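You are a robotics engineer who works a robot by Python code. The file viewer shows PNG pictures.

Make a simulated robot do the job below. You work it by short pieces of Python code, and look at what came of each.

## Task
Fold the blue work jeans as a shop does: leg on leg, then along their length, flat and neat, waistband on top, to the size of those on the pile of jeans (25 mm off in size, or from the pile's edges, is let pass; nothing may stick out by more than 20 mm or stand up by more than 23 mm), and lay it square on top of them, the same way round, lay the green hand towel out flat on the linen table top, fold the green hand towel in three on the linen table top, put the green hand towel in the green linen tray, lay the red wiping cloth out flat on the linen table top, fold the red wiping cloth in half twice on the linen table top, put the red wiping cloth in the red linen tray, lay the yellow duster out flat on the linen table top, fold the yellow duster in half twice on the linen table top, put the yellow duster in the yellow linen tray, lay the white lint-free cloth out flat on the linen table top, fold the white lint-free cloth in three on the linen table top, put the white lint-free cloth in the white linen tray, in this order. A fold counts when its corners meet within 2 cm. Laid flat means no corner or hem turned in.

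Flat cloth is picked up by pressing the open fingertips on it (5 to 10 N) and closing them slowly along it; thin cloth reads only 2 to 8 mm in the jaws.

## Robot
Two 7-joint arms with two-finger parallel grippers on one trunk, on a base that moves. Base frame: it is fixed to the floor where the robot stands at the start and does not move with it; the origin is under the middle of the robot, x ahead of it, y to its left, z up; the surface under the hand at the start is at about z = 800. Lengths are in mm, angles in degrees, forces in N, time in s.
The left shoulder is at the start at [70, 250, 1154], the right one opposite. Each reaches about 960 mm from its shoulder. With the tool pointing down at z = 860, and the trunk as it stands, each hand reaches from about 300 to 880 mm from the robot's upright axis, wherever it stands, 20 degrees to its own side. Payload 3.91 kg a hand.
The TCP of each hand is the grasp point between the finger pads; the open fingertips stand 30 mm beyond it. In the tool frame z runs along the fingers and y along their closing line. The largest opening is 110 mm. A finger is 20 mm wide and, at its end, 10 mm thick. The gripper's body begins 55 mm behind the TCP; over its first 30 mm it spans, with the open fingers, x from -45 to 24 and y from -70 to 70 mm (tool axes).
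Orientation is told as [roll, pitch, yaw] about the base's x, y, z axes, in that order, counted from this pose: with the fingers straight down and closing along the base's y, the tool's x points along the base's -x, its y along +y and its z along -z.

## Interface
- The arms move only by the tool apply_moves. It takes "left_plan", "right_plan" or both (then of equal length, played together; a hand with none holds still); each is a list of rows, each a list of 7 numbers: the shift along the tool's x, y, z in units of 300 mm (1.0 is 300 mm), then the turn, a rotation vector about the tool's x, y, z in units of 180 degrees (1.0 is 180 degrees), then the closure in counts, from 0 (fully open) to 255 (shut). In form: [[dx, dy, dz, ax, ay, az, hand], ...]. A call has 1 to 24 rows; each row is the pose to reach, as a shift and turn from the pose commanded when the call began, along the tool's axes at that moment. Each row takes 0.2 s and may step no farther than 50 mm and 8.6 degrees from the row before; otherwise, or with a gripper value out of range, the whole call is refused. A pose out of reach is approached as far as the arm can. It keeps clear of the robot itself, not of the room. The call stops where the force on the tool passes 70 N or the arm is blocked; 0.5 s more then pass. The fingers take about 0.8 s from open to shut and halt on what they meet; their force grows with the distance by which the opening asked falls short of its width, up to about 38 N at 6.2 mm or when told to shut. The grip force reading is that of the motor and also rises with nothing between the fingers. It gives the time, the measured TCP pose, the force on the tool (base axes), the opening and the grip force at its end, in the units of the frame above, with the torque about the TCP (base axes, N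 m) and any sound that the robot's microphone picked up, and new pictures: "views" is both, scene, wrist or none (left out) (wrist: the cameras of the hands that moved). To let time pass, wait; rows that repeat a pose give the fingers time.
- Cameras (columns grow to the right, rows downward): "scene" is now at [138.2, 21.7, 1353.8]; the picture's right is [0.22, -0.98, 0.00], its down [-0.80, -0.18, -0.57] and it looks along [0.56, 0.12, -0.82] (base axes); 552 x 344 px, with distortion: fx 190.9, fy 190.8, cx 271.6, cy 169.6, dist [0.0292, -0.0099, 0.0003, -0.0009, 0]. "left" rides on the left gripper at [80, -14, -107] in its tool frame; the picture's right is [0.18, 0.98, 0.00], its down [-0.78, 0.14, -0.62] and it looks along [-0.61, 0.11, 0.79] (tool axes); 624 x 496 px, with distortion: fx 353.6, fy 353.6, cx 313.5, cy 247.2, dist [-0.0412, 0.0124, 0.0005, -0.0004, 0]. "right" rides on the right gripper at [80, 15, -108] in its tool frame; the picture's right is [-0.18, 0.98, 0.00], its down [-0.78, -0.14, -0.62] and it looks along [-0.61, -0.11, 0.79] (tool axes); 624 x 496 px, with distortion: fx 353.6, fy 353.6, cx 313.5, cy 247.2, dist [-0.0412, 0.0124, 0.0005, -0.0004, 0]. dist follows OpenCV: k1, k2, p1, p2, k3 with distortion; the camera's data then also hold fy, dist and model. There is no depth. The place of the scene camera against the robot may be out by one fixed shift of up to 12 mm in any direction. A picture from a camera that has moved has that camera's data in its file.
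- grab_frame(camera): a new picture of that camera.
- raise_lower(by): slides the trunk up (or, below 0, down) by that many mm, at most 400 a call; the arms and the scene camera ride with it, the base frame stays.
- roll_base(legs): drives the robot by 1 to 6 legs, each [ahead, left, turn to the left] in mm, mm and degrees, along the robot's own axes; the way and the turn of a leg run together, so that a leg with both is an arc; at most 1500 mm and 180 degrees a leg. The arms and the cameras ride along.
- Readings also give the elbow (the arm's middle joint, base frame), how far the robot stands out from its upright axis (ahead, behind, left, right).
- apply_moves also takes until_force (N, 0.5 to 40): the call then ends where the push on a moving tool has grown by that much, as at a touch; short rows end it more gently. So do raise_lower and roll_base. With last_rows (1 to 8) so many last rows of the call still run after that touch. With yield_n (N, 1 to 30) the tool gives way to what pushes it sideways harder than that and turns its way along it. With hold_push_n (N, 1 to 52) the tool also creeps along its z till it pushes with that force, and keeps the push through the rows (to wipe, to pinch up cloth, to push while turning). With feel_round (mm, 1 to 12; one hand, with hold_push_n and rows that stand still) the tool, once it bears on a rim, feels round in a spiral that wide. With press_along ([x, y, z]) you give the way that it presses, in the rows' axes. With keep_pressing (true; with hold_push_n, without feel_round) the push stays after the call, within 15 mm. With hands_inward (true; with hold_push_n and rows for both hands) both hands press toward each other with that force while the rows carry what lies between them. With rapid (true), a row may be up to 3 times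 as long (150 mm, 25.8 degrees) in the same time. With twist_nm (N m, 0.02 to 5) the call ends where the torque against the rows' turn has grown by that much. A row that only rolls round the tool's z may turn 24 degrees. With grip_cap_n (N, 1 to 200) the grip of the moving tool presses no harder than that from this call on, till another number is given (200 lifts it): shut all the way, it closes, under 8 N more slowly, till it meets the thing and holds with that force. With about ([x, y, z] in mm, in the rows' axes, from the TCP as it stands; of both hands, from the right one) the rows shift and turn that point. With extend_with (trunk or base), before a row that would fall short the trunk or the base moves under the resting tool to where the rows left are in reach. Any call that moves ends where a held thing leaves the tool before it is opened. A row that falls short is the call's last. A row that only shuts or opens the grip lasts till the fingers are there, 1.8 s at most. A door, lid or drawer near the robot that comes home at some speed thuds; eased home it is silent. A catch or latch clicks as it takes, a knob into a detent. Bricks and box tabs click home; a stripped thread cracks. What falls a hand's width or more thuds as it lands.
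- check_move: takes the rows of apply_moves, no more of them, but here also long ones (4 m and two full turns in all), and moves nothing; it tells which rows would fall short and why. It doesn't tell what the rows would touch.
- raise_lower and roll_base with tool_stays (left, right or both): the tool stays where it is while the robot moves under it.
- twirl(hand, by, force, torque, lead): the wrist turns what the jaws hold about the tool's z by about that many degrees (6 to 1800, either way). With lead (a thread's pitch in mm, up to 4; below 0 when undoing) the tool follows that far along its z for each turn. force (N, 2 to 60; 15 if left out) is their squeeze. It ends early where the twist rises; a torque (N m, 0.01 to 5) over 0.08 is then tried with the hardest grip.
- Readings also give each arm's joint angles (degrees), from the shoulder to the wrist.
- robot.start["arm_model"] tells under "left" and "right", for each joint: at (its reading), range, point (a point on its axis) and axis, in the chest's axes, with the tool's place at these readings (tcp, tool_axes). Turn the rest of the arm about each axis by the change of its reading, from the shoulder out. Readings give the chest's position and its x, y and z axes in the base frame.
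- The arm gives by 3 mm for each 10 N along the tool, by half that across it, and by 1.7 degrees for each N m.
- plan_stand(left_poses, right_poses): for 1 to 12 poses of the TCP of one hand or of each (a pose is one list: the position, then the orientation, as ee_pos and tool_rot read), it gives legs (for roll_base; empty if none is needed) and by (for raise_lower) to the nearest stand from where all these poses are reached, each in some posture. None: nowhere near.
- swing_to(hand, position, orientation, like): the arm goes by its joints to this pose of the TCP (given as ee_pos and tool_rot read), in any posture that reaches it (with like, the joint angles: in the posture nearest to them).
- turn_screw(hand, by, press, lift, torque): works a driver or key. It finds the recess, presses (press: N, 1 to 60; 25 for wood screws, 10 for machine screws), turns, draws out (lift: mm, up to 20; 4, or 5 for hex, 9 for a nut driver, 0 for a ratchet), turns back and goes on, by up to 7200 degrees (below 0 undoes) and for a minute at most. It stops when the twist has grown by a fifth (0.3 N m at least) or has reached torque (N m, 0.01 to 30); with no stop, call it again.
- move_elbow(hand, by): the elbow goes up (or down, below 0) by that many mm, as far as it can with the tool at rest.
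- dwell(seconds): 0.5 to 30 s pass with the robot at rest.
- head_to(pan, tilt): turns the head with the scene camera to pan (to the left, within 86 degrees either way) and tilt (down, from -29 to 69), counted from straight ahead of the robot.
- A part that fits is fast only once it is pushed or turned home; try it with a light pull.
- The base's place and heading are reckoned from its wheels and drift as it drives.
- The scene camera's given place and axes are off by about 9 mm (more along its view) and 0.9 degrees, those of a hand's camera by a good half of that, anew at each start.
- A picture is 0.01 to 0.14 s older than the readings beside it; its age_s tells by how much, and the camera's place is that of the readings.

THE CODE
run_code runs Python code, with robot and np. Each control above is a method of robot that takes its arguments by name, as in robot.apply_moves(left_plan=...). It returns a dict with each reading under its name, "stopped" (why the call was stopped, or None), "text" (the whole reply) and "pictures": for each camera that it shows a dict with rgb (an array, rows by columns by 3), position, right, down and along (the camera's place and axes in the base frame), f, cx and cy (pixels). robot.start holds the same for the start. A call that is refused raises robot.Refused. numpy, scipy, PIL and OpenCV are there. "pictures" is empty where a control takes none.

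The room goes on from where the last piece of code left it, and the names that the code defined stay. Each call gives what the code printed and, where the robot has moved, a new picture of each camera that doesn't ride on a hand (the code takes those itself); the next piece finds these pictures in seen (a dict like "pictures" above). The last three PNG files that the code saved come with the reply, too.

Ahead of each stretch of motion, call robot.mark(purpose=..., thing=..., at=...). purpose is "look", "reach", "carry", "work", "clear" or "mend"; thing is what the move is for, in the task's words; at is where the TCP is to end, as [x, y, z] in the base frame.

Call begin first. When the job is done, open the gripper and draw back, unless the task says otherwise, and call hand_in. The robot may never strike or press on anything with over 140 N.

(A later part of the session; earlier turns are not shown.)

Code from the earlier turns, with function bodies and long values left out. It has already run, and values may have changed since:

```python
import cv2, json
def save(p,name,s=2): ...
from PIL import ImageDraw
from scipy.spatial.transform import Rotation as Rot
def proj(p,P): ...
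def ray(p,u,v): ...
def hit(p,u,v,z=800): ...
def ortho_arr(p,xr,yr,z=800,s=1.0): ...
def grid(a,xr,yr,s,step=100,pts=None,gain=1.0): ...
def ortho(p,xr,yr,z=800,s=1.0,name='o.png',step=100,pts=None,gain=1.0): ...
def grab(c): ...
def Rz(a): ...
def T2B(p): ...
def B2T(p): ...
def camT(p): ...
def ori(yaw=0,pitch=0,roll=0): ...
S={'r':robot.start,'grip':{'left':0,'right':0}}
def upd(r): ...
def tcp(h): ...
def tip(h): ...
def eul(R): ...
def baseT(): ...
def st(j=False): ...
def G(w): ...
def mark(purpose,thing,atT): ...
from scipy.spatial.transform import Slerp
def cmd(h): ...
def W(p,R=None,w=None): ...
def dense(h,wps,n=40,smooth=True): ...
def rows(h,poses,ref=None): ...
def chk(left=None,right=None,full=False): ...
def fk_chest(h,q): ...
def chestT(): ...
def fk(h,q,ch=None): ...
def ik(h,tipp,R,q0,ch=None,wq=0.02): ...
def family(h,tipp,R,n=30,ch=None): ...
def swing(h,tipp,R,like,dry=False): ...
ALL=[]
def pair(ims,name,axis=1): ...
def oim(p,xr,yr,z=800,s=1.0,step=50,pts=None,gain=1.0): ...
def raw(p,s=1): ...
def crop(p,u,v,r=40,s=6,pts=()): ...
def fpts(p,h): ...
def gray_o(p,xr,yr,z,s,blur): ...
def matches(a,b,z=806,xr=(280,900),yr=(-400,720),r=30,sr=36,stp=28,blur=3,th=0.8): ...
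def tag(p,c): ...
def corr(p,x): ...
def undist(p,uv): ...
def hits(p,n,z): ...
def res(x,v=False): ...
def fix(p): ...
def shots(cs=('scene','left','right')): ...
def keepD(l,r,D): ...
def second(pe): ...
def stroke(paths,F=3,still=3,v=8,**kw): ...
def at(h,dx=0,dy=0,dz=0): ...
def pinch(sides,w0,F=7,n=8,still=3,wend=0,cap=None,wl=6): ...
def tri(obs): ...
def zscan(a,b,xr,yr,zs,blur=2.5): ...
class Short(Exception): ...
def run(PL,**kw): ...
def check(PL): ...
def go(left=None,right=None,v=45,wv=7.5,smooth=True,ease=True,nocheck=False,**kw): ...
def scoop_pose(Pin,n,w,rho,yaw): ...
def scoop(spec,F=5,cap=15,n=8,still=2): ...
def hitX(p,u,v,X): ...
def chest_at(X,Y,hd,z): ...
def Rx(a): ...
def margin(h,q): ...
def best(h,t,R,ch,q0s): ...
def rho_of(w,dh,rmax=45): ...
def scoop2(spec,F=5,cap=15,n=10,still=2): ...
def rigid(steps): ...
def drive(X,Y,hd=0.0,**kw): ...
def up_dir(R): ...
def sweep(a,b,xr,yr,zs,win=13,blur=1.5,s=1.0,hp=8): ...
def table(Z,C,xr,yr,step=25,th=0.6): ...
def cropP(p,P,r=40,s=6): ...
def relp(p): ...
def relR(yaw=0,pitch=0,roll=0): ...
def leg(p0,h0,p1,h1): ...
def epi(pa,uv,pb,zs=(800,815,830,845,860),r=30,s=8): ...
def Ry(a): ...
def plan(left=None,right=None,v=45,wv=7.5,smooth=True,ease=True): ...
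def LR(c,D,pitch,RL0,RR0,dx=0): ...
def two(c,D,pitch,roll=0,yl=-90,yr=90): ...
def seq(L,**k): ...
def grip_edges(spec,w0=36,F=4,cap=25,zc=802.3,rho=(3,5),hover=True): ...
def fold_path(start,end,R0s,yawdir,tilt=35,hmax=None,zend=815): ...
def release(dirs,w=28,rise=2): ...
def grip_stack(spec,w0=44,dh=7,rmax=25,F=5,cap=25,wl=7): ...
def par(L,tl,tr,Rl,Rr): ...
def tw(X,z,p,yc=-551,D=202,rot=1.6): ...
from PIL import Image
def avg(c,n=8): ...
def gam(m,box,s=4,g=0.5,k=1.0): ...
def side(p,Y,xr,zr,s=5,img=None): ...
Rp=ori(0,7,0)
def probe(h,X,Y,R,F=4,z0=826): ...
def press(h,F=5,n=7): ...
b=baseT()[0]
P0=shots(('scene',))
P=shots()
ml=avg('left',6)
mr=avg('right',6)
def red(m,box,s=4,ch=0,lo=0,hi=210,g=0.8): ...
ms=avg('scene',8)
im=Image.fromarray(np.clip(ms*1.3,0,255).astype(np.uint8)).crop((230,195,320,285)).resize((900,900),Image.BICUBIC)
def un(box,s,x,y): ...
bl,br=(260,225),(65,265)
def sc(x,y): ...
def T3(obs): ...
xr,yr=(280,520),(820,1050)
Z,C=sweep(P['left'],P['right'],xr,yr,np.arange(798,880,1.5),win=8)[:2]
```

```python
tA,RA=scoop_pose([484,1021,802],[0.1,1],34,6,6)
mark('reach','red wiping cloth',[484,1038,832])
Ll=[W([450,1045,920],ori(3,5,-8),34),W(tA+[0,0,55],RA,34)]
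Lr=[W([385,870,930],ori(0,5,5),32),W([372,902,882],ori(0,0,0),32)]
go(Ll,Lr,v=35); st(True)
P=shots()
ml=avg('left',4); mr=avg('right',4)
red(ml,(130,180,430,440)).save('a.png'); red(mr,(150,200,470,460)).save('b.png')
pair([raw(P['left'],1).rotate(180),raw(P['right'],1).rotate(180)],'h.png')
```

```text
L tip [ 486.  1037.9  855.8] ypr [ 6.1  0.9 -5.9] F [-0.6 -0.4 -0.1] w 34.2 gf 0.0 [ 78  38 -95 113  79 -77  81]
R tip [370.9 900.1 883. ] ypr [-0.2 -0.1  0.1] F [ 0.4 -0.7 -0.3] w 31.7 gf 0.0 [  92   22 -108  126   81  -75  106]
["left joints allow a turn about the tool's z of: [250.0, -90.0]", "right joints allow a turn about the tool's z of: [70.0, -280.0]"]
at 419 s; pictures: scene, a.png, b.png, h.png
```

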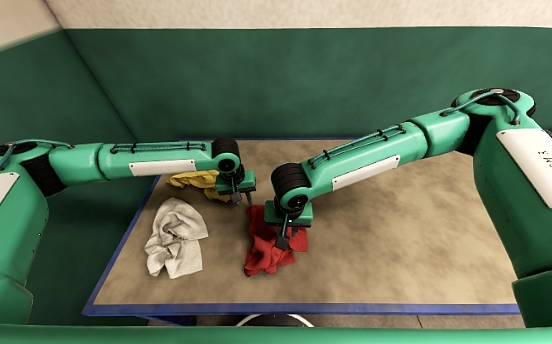

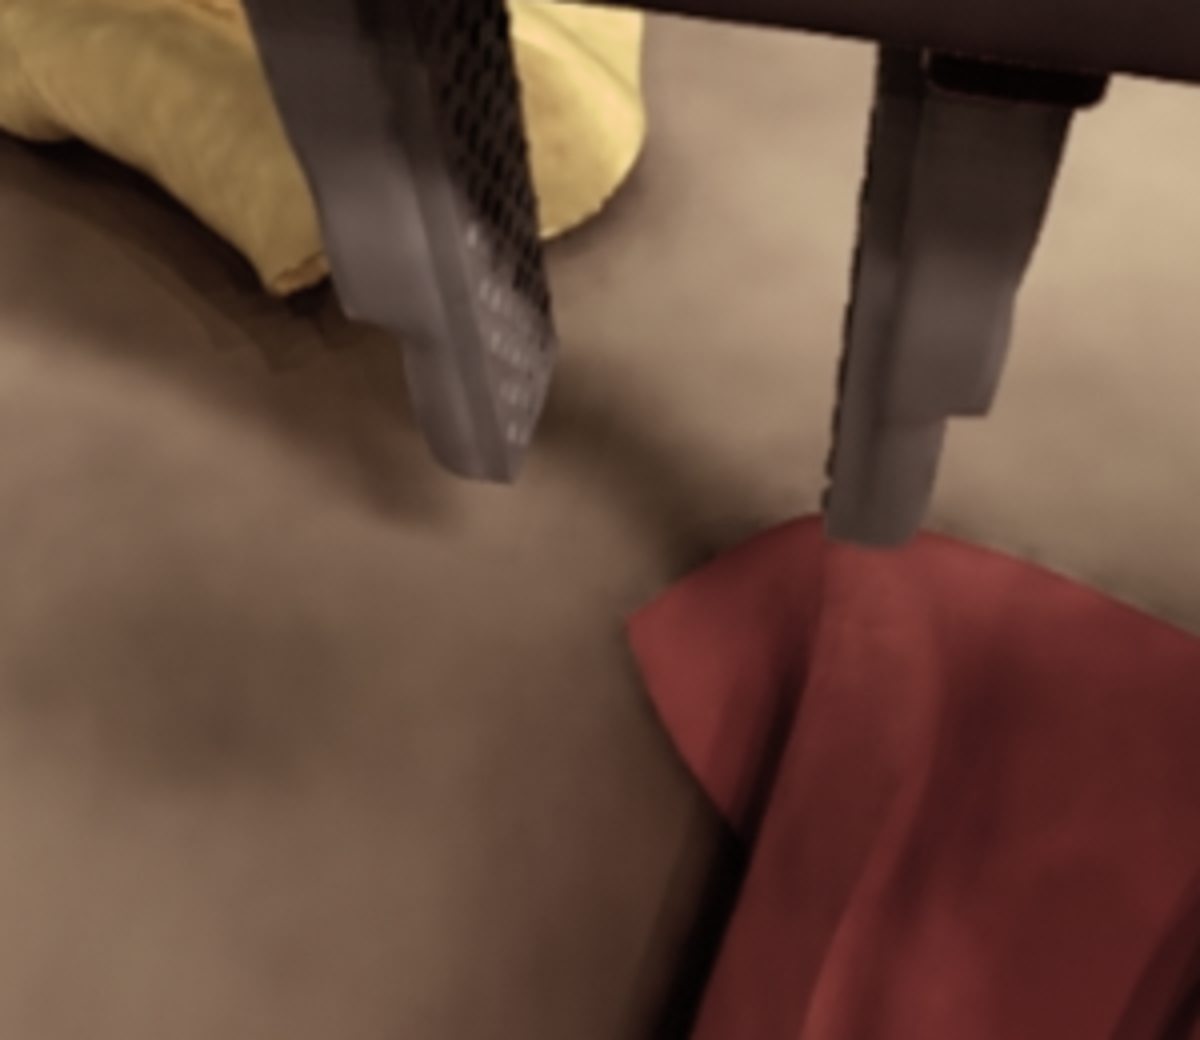

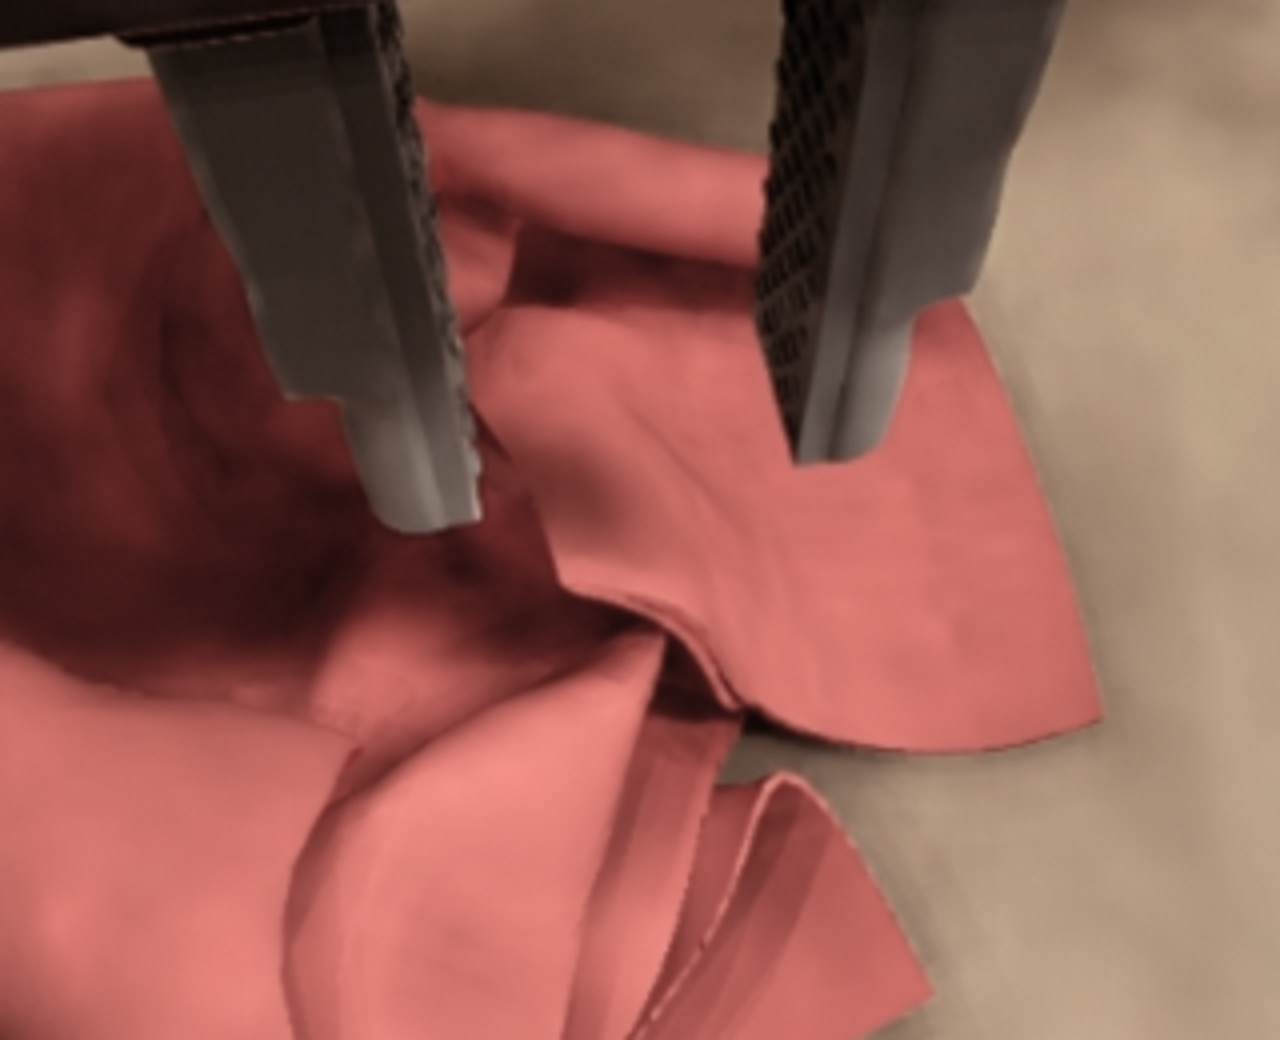

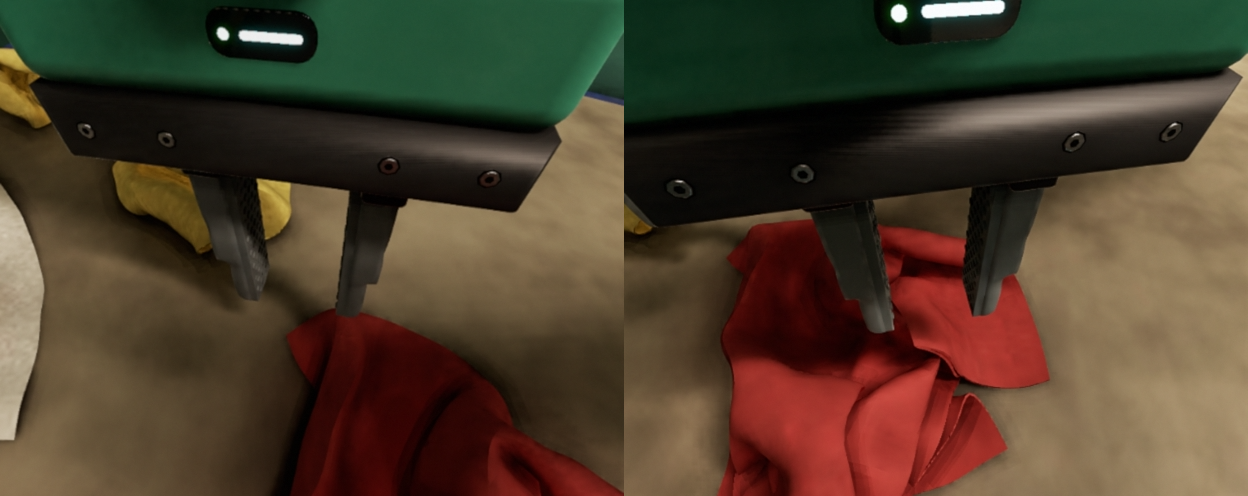

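```python
print('A',hit(P['left'],*un((130,180),4,628,622),802.5).round(1), T3([(P['left'],*un((130,180),4,628,622)),(ALL[-5],*un(bl,4,191,128))]) if False else '')
print('B',hit(P['right'],*un((150,200),4,1103,719),802.5).round(1))
pair([oim(P['left'],(430,530),(990,1070),803,6,gain=2.2,step=10),oim(P['right'],(320,420),(810,900),803,6,gain=1.3,step=10)],'o.png')
```

```text
A [ 482.6 1039.8  802.5] 
B [352.2 834.3 802.5]
at 419 s; pictures: o.png
```

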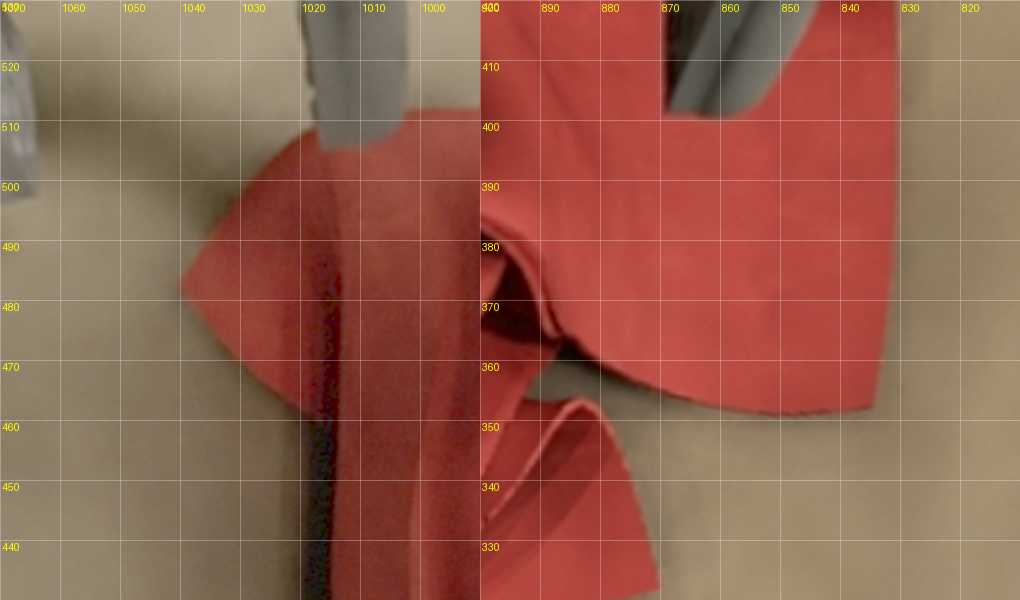

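```python
specA=([483,1020.5],[0,1],0); specB=([368.7,850.3],[-0.72,-0.69],-46)
tA,RA=scoop_pose([483,1020.5,802],specA[1],34,3,0); tB,RB=scoop_pose([368.7,850.3,802],specB[1],34,3,-46)
mark('reach','red wiping cloth',[356,838,832])
go([W(tA+[0,8,40],RA,34),W(tA+[0,8,22],RA,34),W(tA+[0,3,8],RA,34),W(tA+[0,0,0.7],RA,34)],[W([362,858,872],ori(-30,0,0),34),W(tB+[0,0,35],RB,34),W(tB+[0,0,12],RB,34),W(tB+[0,0,0.7],RB,34)],v=22); st()
P=shots(('left','right'))
pair([raw(P['left'],2).rotate(180).crop((350,400,850,800)),raw(P['right'],2).rotate(180).crop((350,400,850,800))],'h.png')
```

```text
L tip [ 481.  1037.6  799.7] ypr [ 0.   0.3 -2.9] F [-0.  -0.2  1.4] w 33.9 gf 0.2 
R tip [357.2 838.4 801.7] ypr [-46.   -0.1   2.8] F [0.4 0.4 0.9] w 34.0 gf 0.1 
["left joints allow a turn about the tool's z of: [250.0, -100.0]", "right joints allow a turn about the tool's z of: [50.0, -340.0]"]
at 421 s; pictures: scene, h.png
```

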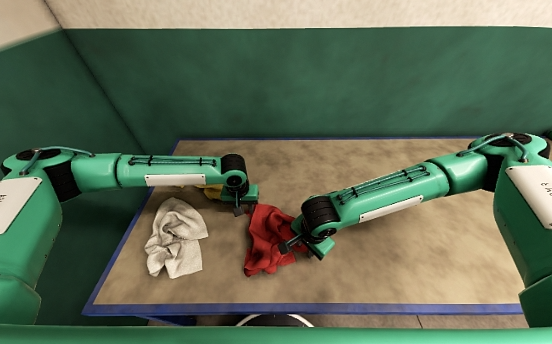

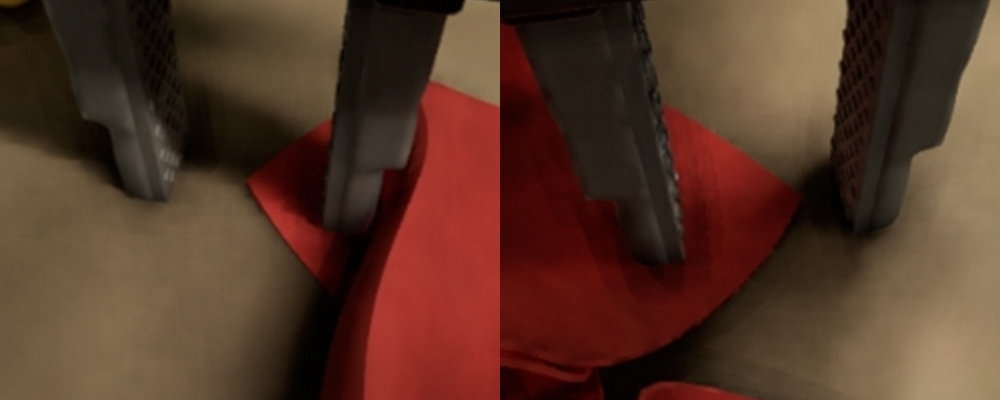

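```python
scoop2({'left':([0,1],34,0.7,6,0,3),'right':([-0.72,-0.69],34,0.7,6,-46,3)},F=6,cap=25,n=9); st()
P=shots(('left','right'))
pair([raw(P['left'],2).rotate(180).crop((350,400,850,800)),raw(P['right'],2).rotate(180).crop((350,400,850,800))],'h.png')
```

```text
L tip [ 483.4 1022.8  801.8] ypr [-0.3 -0.2 -4.6] F [-1.3  0.8  5.9] w 1.8 gf 23.5 
R tip [367.7 849.7 802.8] ypr [-46.    0.    4.4] F [ 0.3 -1.4  4.4] w 2.0 gf 23.0 
["left joints allow a turn about the tool's z of: [250.0, -100.0]", "right joints allow a turn about the tool's z of: [60.0, -340.0]"]
at 424 s; pictures: scene, h.png
```

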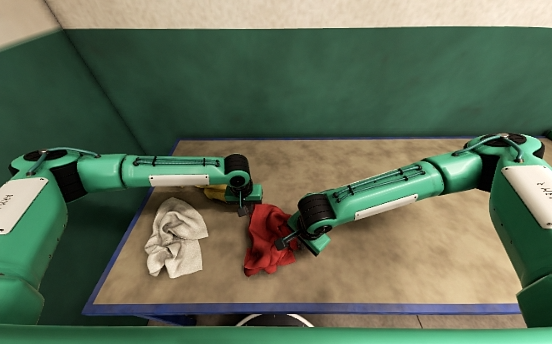

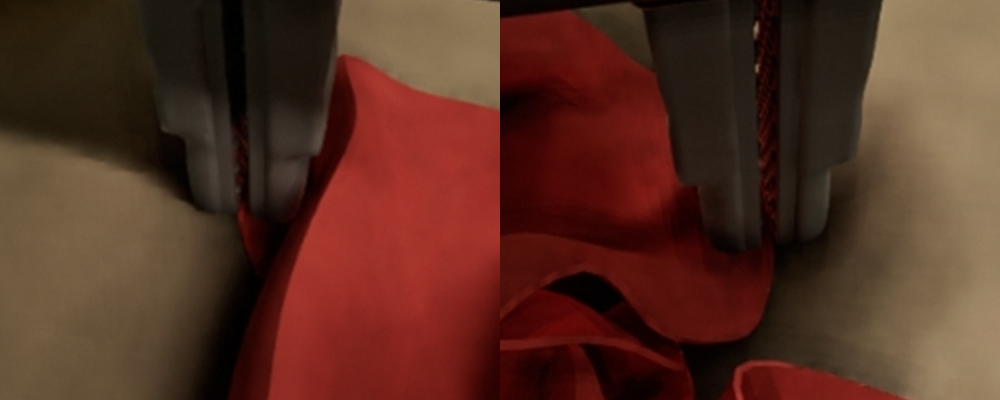

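```python
tl,tr=at('left'),at('right')
a1,b1=two([520,905,1080],250,-20,10); a2,b2=two([560,900,1225],260,-35,10)
Ll=[W(tl+[0,0,35],ori(-5,0,-4)),W([490,1025,930],ori(-45,-2,-5)),a1,a2]
Lr=[W(tr+[2,0,35],ori(-36,0,4)),W([420,820,930],ori(25,-3,4)),b1,b2]
chk(Ll,Lr)
mark('work','red wiping cloth',[560,900,1250])
go(Ll,Lr,v=35); st(True)
P=shots()
save(P['scene'],'s.png',2)
pair([raw(P['left'],1).rotate(180),raw(P['right'],1).rotate(180)],'h.png')
```

```text
24 rows; every row is in reach
L tip [ 561.2 1030.1 1223.9] ypr [-95.8  -8.1  35.2] F [ 0.5  0.  -0.7] w 1.8 gf 23.3 [110  39 -79 116  83 -86 -16]
R tip [ 561.1  771.3 1222.9] ypr [ 96.1  -8.4 -35.5] F [ 0.5 -0.1 -0.6] w 2.0 gf 22.9 [124  49 -96 119  89 -76 -20]
["left joints allow a turn about the tool's z of: [150.0, -190.0]", "right joints allow a turn about the tool's z of: [190.0, -150.0]"]
at 431 s; pictures: scene, s.png, h.png
```

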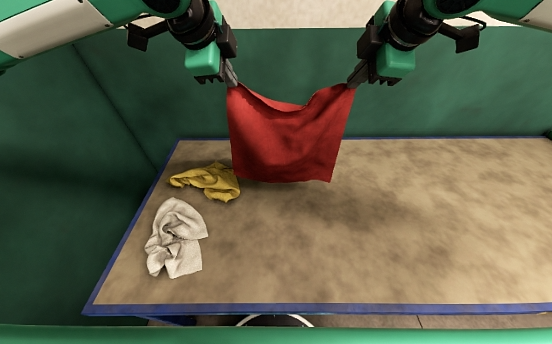

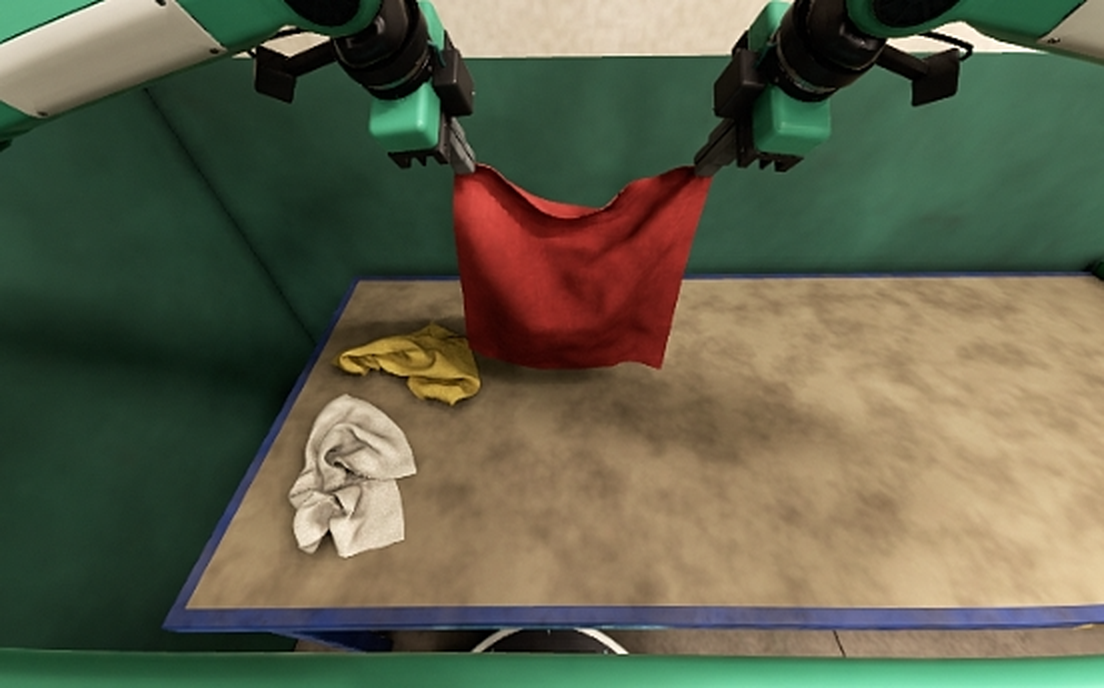

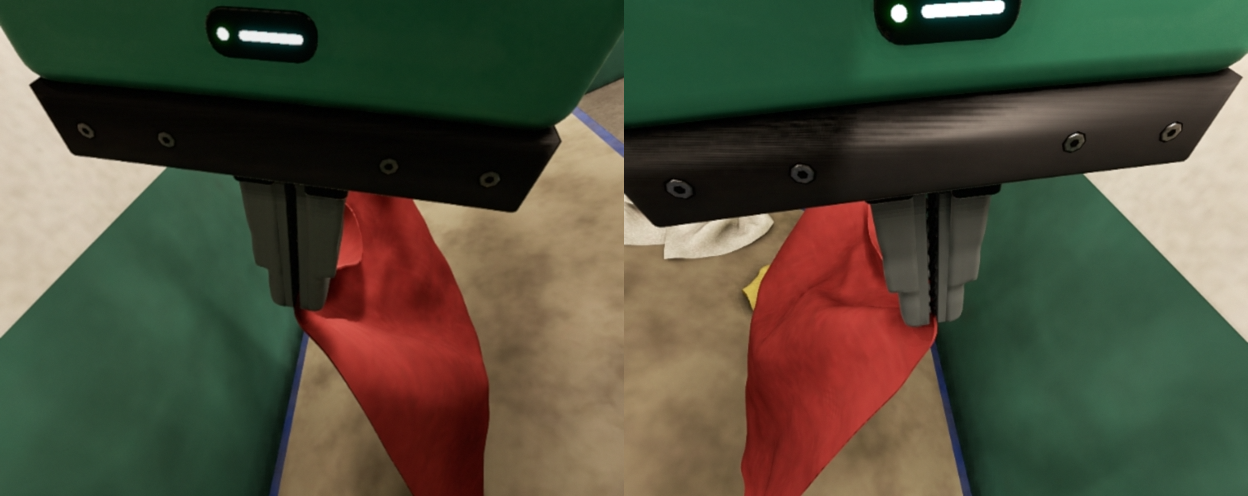

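```python
def front(p,X,yr,zr,s=2,gain=1.4,step=50,img=None):
    ys=np.arange(yr[1],yr[0],-1/s); zs=np.arange(zr[1],zr[0],-1/s)
    Yg,Zg=np.meshgrid(ys,zs); Pn=np.stack([np.full_like(Yg,X),Yg,Zg],-1).reshape(-1,3)
    uv=np.array(proj(p,Pn)); uv=uv.reshape(len(zs),len(ys),2) if uv.shape[-1]==2 else uv.T.reshape(len(zs),len(ys),2)
    a=cv2.remap((p['rgb'] if img is None else img).astype(np.float32),uv[...,0].astype(np.float32),uv[...,1].astype(np.float32),cv2.INTER_CUBIC)
    im=Image.fromarray(np.clip(a*gain,0,255).astype(np.uint8)); d=ImageDraw.Draw(im,'RGBA')
    for y in range(int(np.ceil(yr[0]/step)*step),yr[1],step): d.line([(yr[1]-y)*s,0,(yr[1]-y)*s,im.height],fill=(255,255,255,70)); d.text(((yr[1]-y)*s+2,2),str(y),fill=(255,255,0))
    for z in range(int(np.ceil(zr[0]/step)*step),zr[1],step): d.line([0,(zr[1]-z)*s,im.width,(zr[1]-z)*s],fill=(255,255,255,70)); d.text((0,(zr[1]-z)*s),str(z),fill=(255,255,0))
    return im
ms=avg('scene',6)
front(P['scene'],560,(670,1130),(820,1280),2,img=ms).save('o.png')
```

```text
at 433 s; pictures: o.png
```

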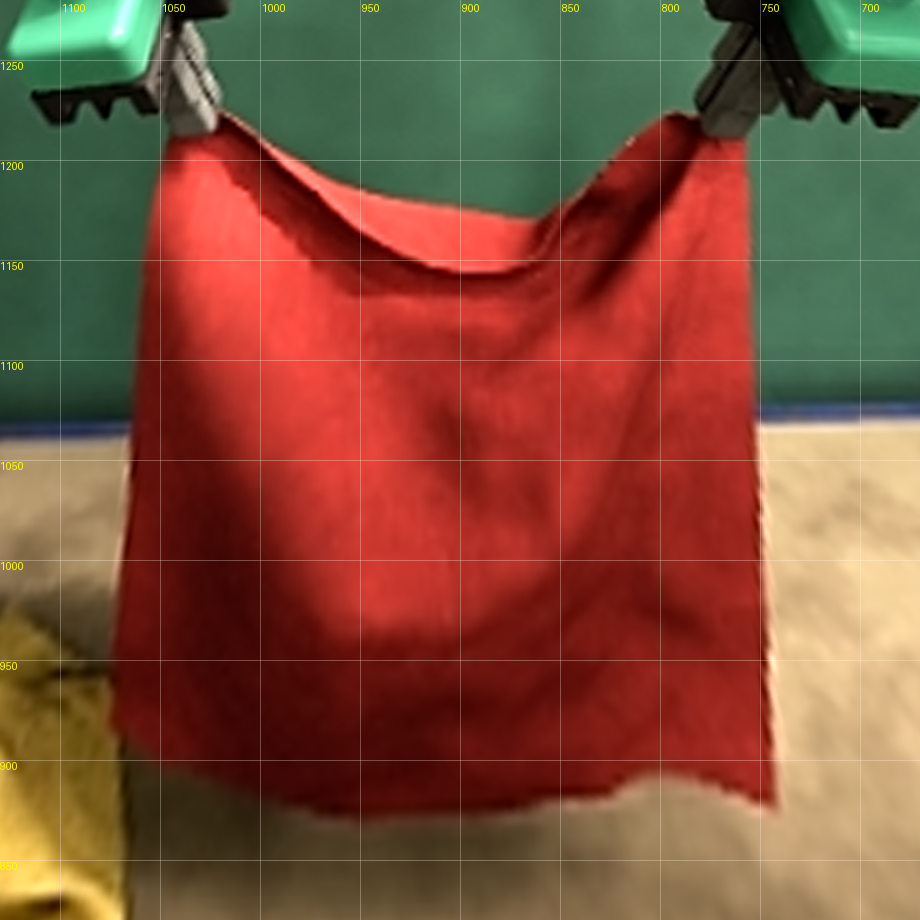

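```python
b=baseT()[0]; print(b)
def reach(h,poses):
    "poses relative to base"
    out=[]
    for p,R in poses:
        t=np.array([b[0]+p[0],b[1]+p[1],p[2]])
        PL=plan(**{h:[W(t,R)]},**{('right' if h=='left' else 'left'):None},v=45,wv=7.5) if False else None
    return out
```

```text
[ -8.49083367 924.30216149]
at 433 s; pictures: none, as the robot has not moved
```

```python
def chkseq(Ll,Lr):
    a={}
    for h,L in (('left',Ll),('right',Lr)):
        if L: a[h+'_plan']=rows(h,[(w[0]-30*w[1][:,2],w[1],S['grip'][h]) for w in L])
    return robot.check_move(**a)['text']
def rel(x,y,z): return [b[0]+x,b[1]+y,z]
for near,far in (('right','left'),('left','right')):
  for xn in (340,380):
    for sgn in (1,-1):
        L={}
        for h,x in ((near,xn),(far,xn+320)):
            pit=0 if h==near else -5
            L[h]=[W(rel(x,(150 if h=='left' else -150),950),ori(0,0,0)),W(rel(x,sgn*152,803),ori(0,pit,0)),W(rel(x,0,930),ori(0,pit,sgn*15)),W(rel(x,-sgn*152,812),ori(0,pit,sgn*30))]
        print(near,'near',xn,'from',sgn,':',chkseq(L['left'],L['right'])[:260])
```

```text
right near 340 from 1 : left hand would fall short: row 4 (row 4: joint 2 at its end (1 is at the shoulder); short by 55.0 mm and 4.0 degrees; no clear posture reaches the last pose from here; it does with the base 71.0 mm ahead and -71.0 to the left; it does with the tool turned by 
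right near 340 from -1 : every row is in reach
right near 380 from 1 : left hand would fall short: row 4 (row 4: joint 2 at its end (1 is at the shoulder); short by 85.0 mm and 7.0 degrees; no clear posture reaches the last pose from here; it does with the base 71.0 mm ahead and -71.0 to the left and the trunk moved by -150.0; wi
right near 380 from -1 : every row is in reach
left near 340 from 1 : every row is in reach
left near 340 from -1 : right hand would fall short: row 4 (row 4: joint 2 at its end (1 is at the shoulder); short by 41.0 mm and 3.0 degrees; no clear posture reaches the last pose from here; it does with the base 71.0 mm ahead and 71.0 to the left; it does with the tool turned by 
left near 380 from 1 : every row is in reach
left near 380 from -1 : right hand would fall short: row 4 (row 4: joint 2 at its end (1 is at the shoulder); short by 72.0 mm and 6.0 degrees; no clear posture reaches the last pose from here; it does with the base 71.0 mm ahead and 71.0 to the left and the trunk moved by -150.0; wi
at 433 s; pictures: scene
```

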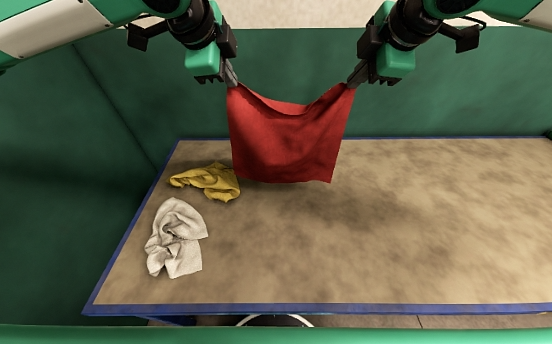

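```python
mark('work','red wiping cloth',[790,800,1190])
drive(15,790,0); b=baseT()[0]; print(baseT())
Yc=b[1]
Ll,Lr=seq([([680,Yc,1205],295,-35,10),([b[0]+775,Yc,1165],303,-38,10)])
go(Ll,Lr,v=30); st(True)
upd(robot.dwell(seconds=0.8))
P=shots()
ms=avg('scene',6)
front(P['scene'],b[0]+775,(int(Yc)-230,int(Yc)+230),(780,1240),2,img=ms).save('o.png')
pair([raw(P['left'],1).rotate(180),raw(P['right'],1).rotate(180)],'h.png')
```

```text
(array([ 12.44506546, 788.30882295]), -0.09999999999999964, array([  16.69065969,  786.56671801, 1195.9       ]), np.float64(-0.12940408976866105))
L tip [ 787.7  940.8 1163.9] ypr [-96.4  -8.   38.4] F [ 0.3 -0.3 -0.1] w 1.8 gf 23.3 [100  36 -84  87  74 -71 -40]
R tip [ 789.6  640.2 1165.9] ypr [ 96.3  -7.8 -38.4] F [ 0.8  0.9 -0.8] w 2.0 gf 22.6 [110  34 -99  86  82 -62 -38]
["left joints allow a turn about the tool's z of: [130.0, -220.0]", "right joints allow a turn about the tool's z of: [210.0, -130.0]"]
at 441 s; pictures: scene, o.png, h.png
```

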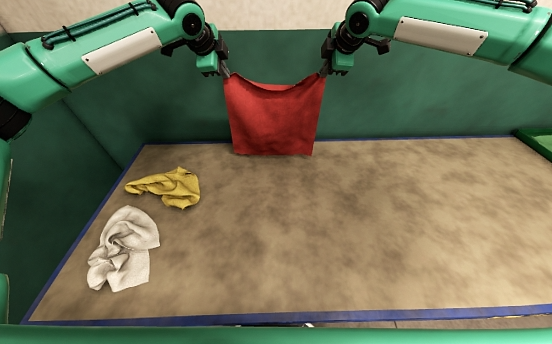

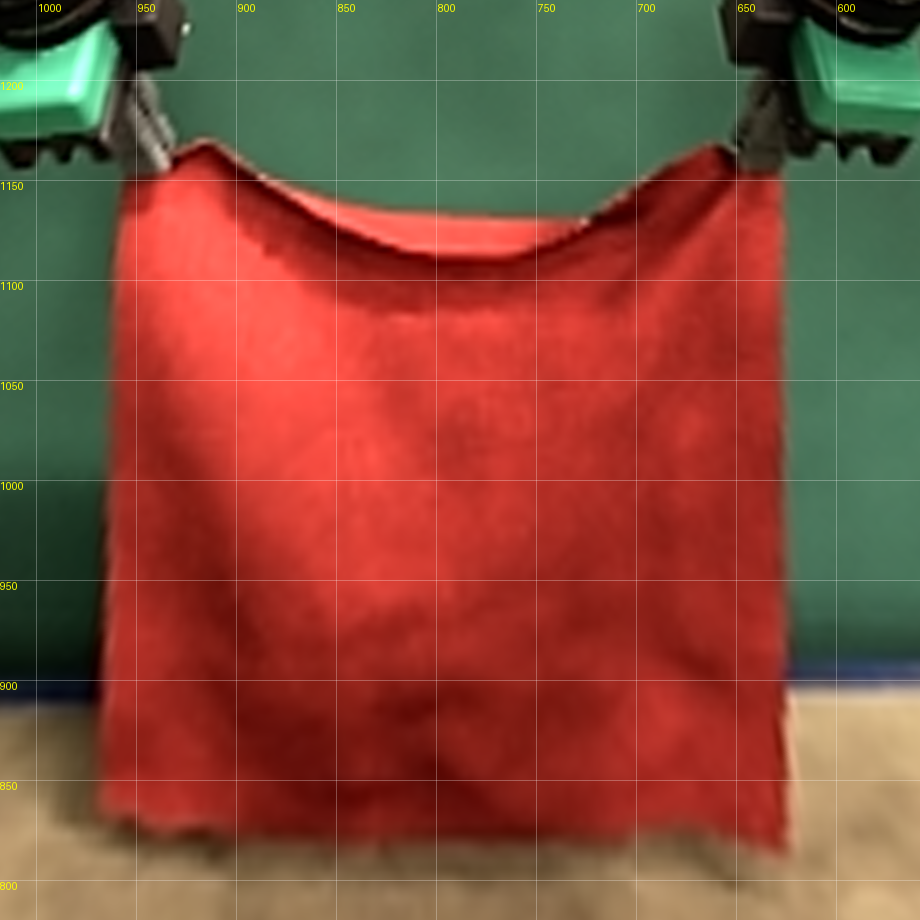

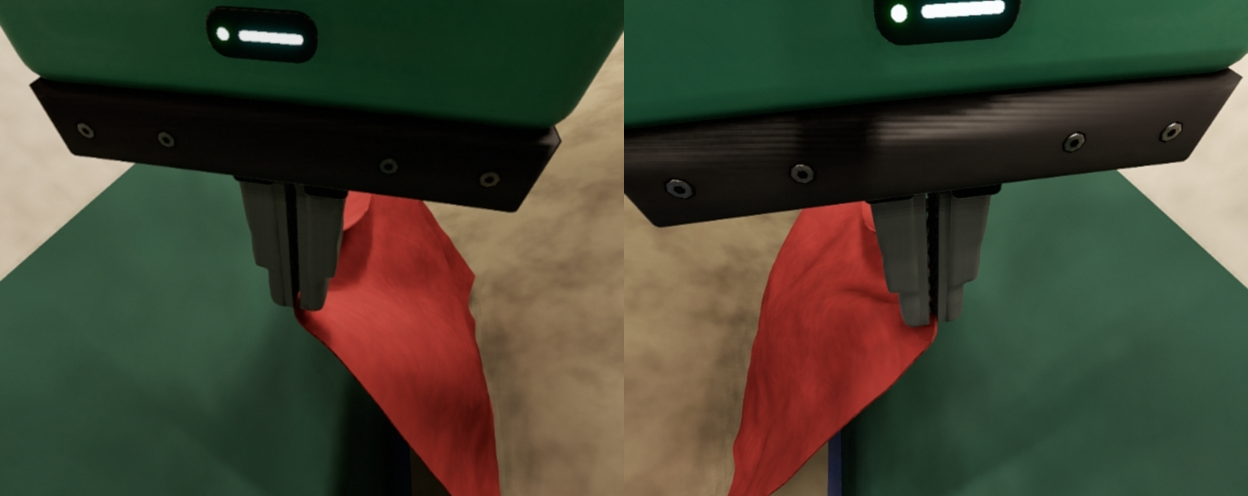

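```python
Ll,Lr=seq([([b[0]+775,Yc,1165],322,-25,38)])
go(Ll,Lr,v=20,wv=6); st(True)
P=shots()
ms=avg('scene',6)
front(P['scene'],b[0]+775,(int(Yc)-230,int(Yc)+230),(780,1240),2,img=ms).save('o.png')
pair([raw(P['left'],1).rotate(180),raw(P['right'],1).rotate(180)],'h.png')
```

```text
L tip [ 785.7  949.2 1166.9] ypr [-107.7  -34.    30.6] F [-0.7  0.7 -0.6] w 1.8 gf 23.4 [ 91  38 -71  74 104 -68 -63]
R tip [ 785.5  628.3 1166. ] ypr [108.6 -34.  -30.6] F [ 0.1  0.6 -1.3] w 2.0 gf 22.4 [ 99  39 -85  74 114 -62 -67]
["left joints allow a turn about the tool's z of: [100.0, -240.0]", "right joints allow a turn about the tool's z of: [260.0, -100.0]"]
at 444 s; pictures: scene, o.png, h.png
```

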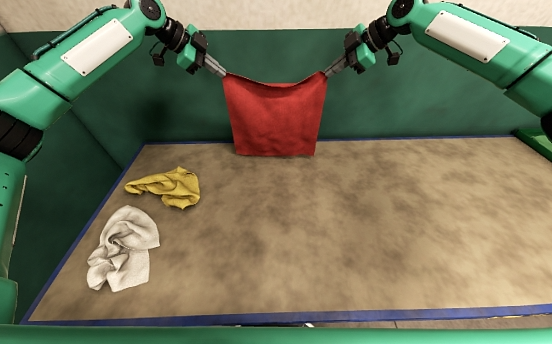

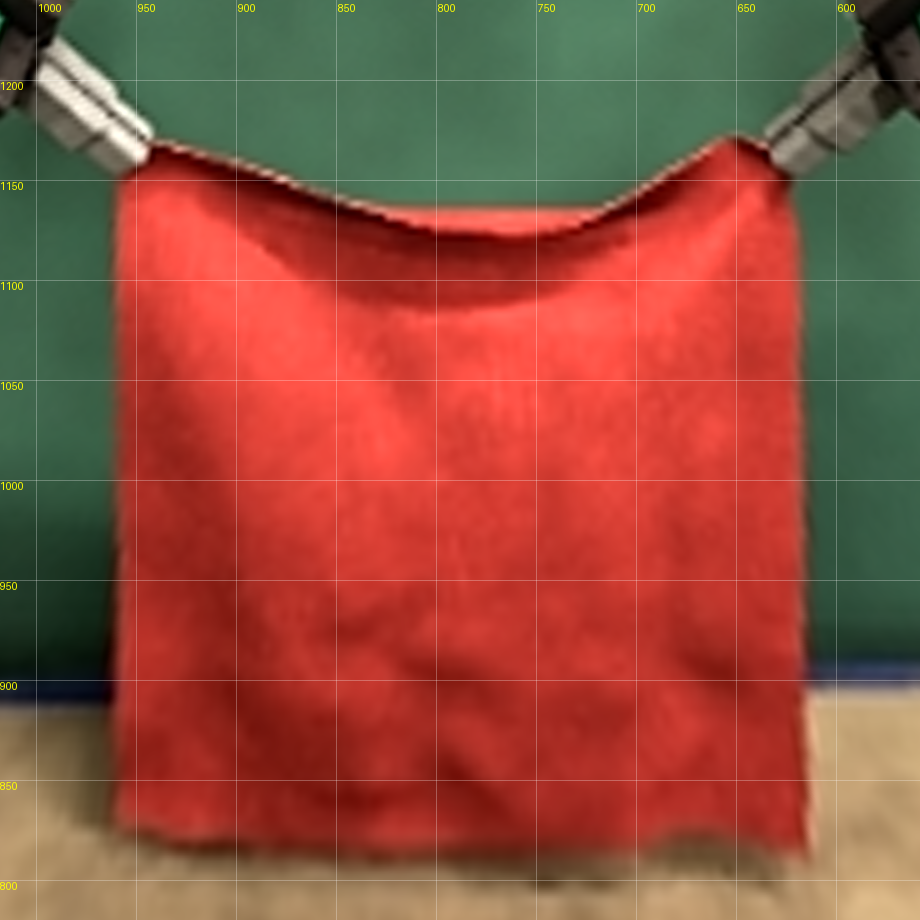

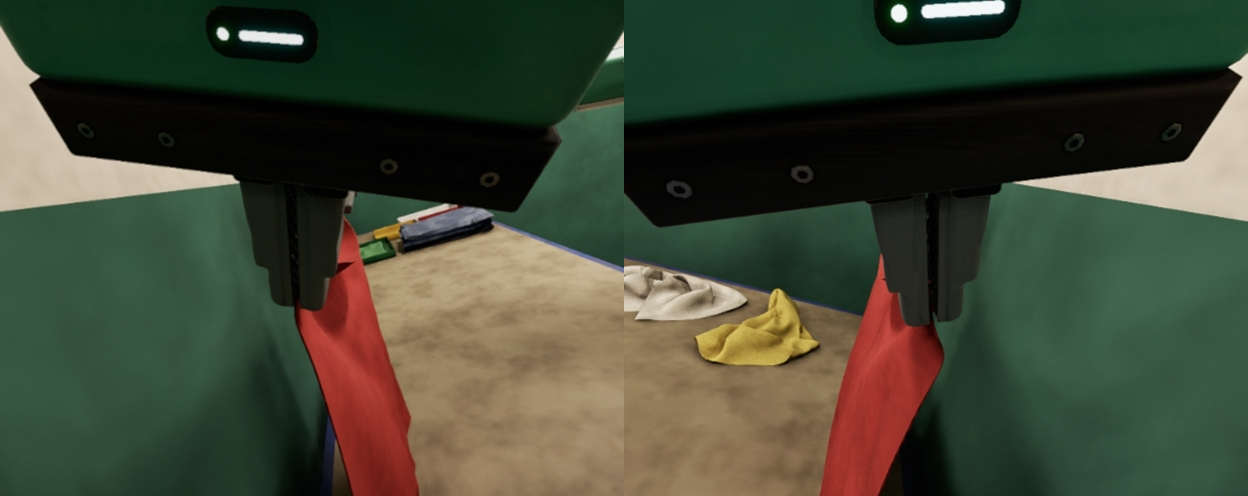

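```python
Ll,Lr=seq([([b[0]+775,Yc,1165],338,-20,38)])
go(Ll,Lr,v=2.5,wv=6,ease=False,until_force=1.5); st(True)
P=shots()
ms=avg('scene',6)
front(P['scene'],b[0]+775,(int(Yc)-230,int(Yc)+230),(780,1240),2,img=ms).save('o.png')
```

```text
STOP stopped in row 4 (right hand): the force on the tool changed by as much as was asked; the commanded pose now lies on the row's line, as far along as the tool got
L tip [ 788.4  955.6 1163.8] ypr [-105.8  -35.4   25. ] F [-0.6 -0.5 -0.1] w 1.8 gf 23.3 [ 91  36 -71  69 107 -74 -65]
R tip [ 788.1  619.8 1164.3] ypr [105.6 -35.2 -26.1] F [-0.6  1.6 -0.5] w 2.0 gf 23.1 [ 99  38 -85  70 116 -66 -67]
STOPPED stopped in row 4 (right hand): the force on the tool changed by as much as was asked; the commanded pose now lies on the row's line, as far along as the tool got
["left joints allow a turn about the tool's z of: [100.0, -260.0]", "right joints allow a turn about the tool's z of: [260.0, -100.0]", "stopped in row 4 (right hand): the force on the tool changed by as much as was asked; the commanded pose now lies on the row's line, as far along as the tool got"]
at 446 s; pictures: scene, o.png
```

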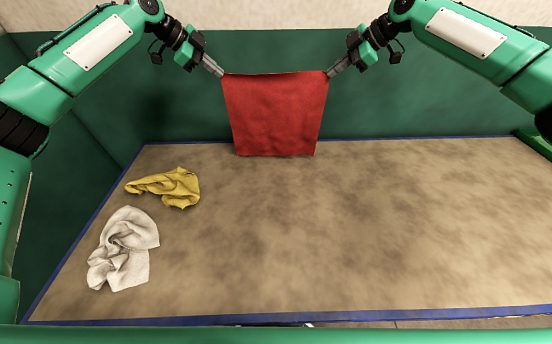

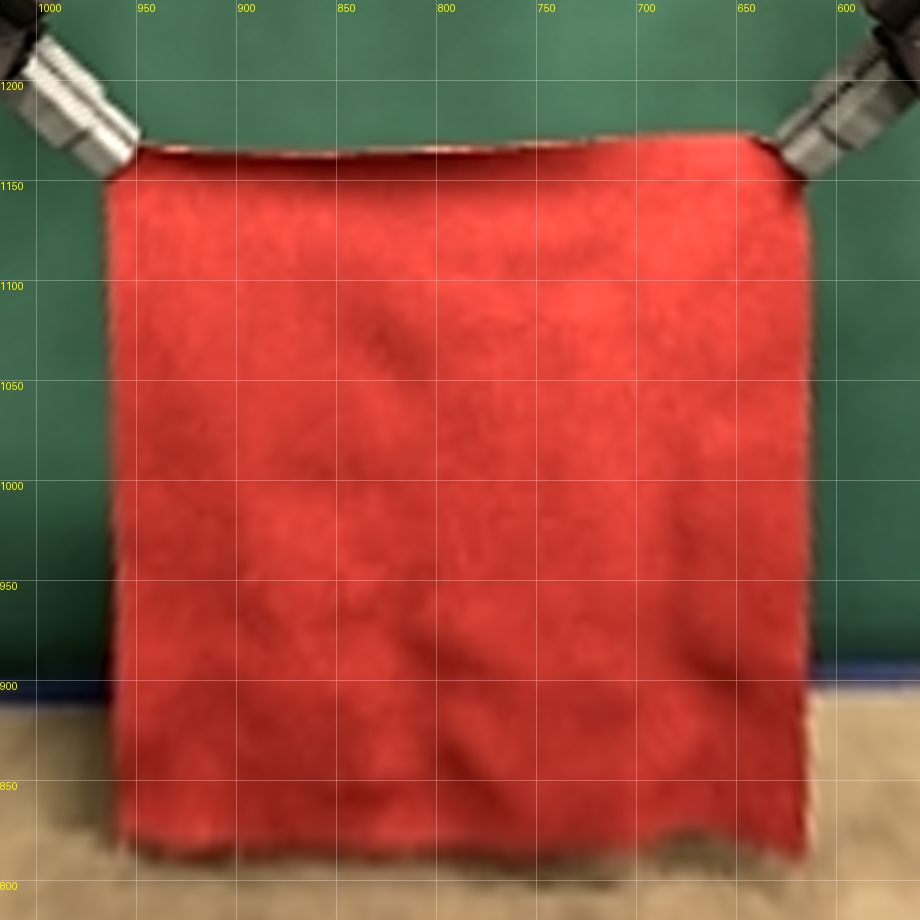

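```python
def laypath(x0,z0,xe,Yc,D0,D1,tilt=28,ze=809,sgn=-1):
    out={}
    prof=[(0.09,0.042),(0.217,0.148),(0.396,0.348),(0.60,0.571),(0.78,0.78),(0.908,0.92),(0.98,0.985),(1,1)]
    for h,s in (('left',1),('right',-1)):
        Ra=cmd(h)[1]; n=[sgn*1,s]; Rb=scoop_pose([0,0,0],n,0,tilt,(-135 if sgn<0 else -45)*s)[1]
        sl=Slerp([0,1],Rot.from_matrix([Ra,Rb]))
        out[h]=[W([x0+(xe-x0)*f,Yc+s*(D0+(D1-D0)*g)/2,z0+(ze-z0)*g],sl(min(1,g*1.1)).as_matrix()) for f,g in prof]
    return out
t=(at('left')+at('right'))/2; print(t)
LP=laypath(t[0],t[2],b[0]+386,t[1],335,333)
chk(**LP)
```

```text
[ 788.26176147  787.6843153  1164.06137019]
13 rows; every row is in reach
at 446 s; pictures: scene
```

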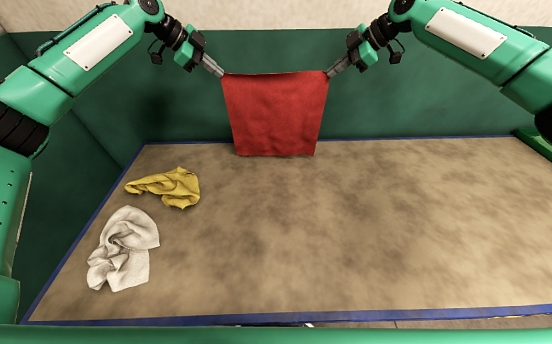

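```python
mark('work','red wiping cloth',[b[0]+386,t[1],835])
go(**LP,v=26); st(True)
P=shots()
ms=avg('scene',6); q=dict(P['scene']); q['rgb']=ms.astype(np.uint8)
oim(q,(330,830),(560,1020),801,2,gain=1.3).save('o.png')
pair([raw(P['left'],1).rotate(180),raw(P['right'],1).rotate(180)],'h.png')
```

```text
L tip [400.7 954.2 809. ] ypr [-134.4    0.2   27.9] F [-0.4 -0.8  0.3] w 1.8 gf 23.6 [ 56  62 -95 139  33 -59 -46]
R tip [398.4 620.4 808.6] ypr [134.6   0.3 -28. ] F [-0.5  0.5 -0.1] w 2.0 gf 22.9 [  70   61 -111  139   31  -54  -39]
["left joints allow a turn about the tool's z of: [160.0, -300.0]", "right joints allow a turn about the tool's z of: [300.0, -160.0]"]
at 452 s; pictures: scene, o.png, h.png
```

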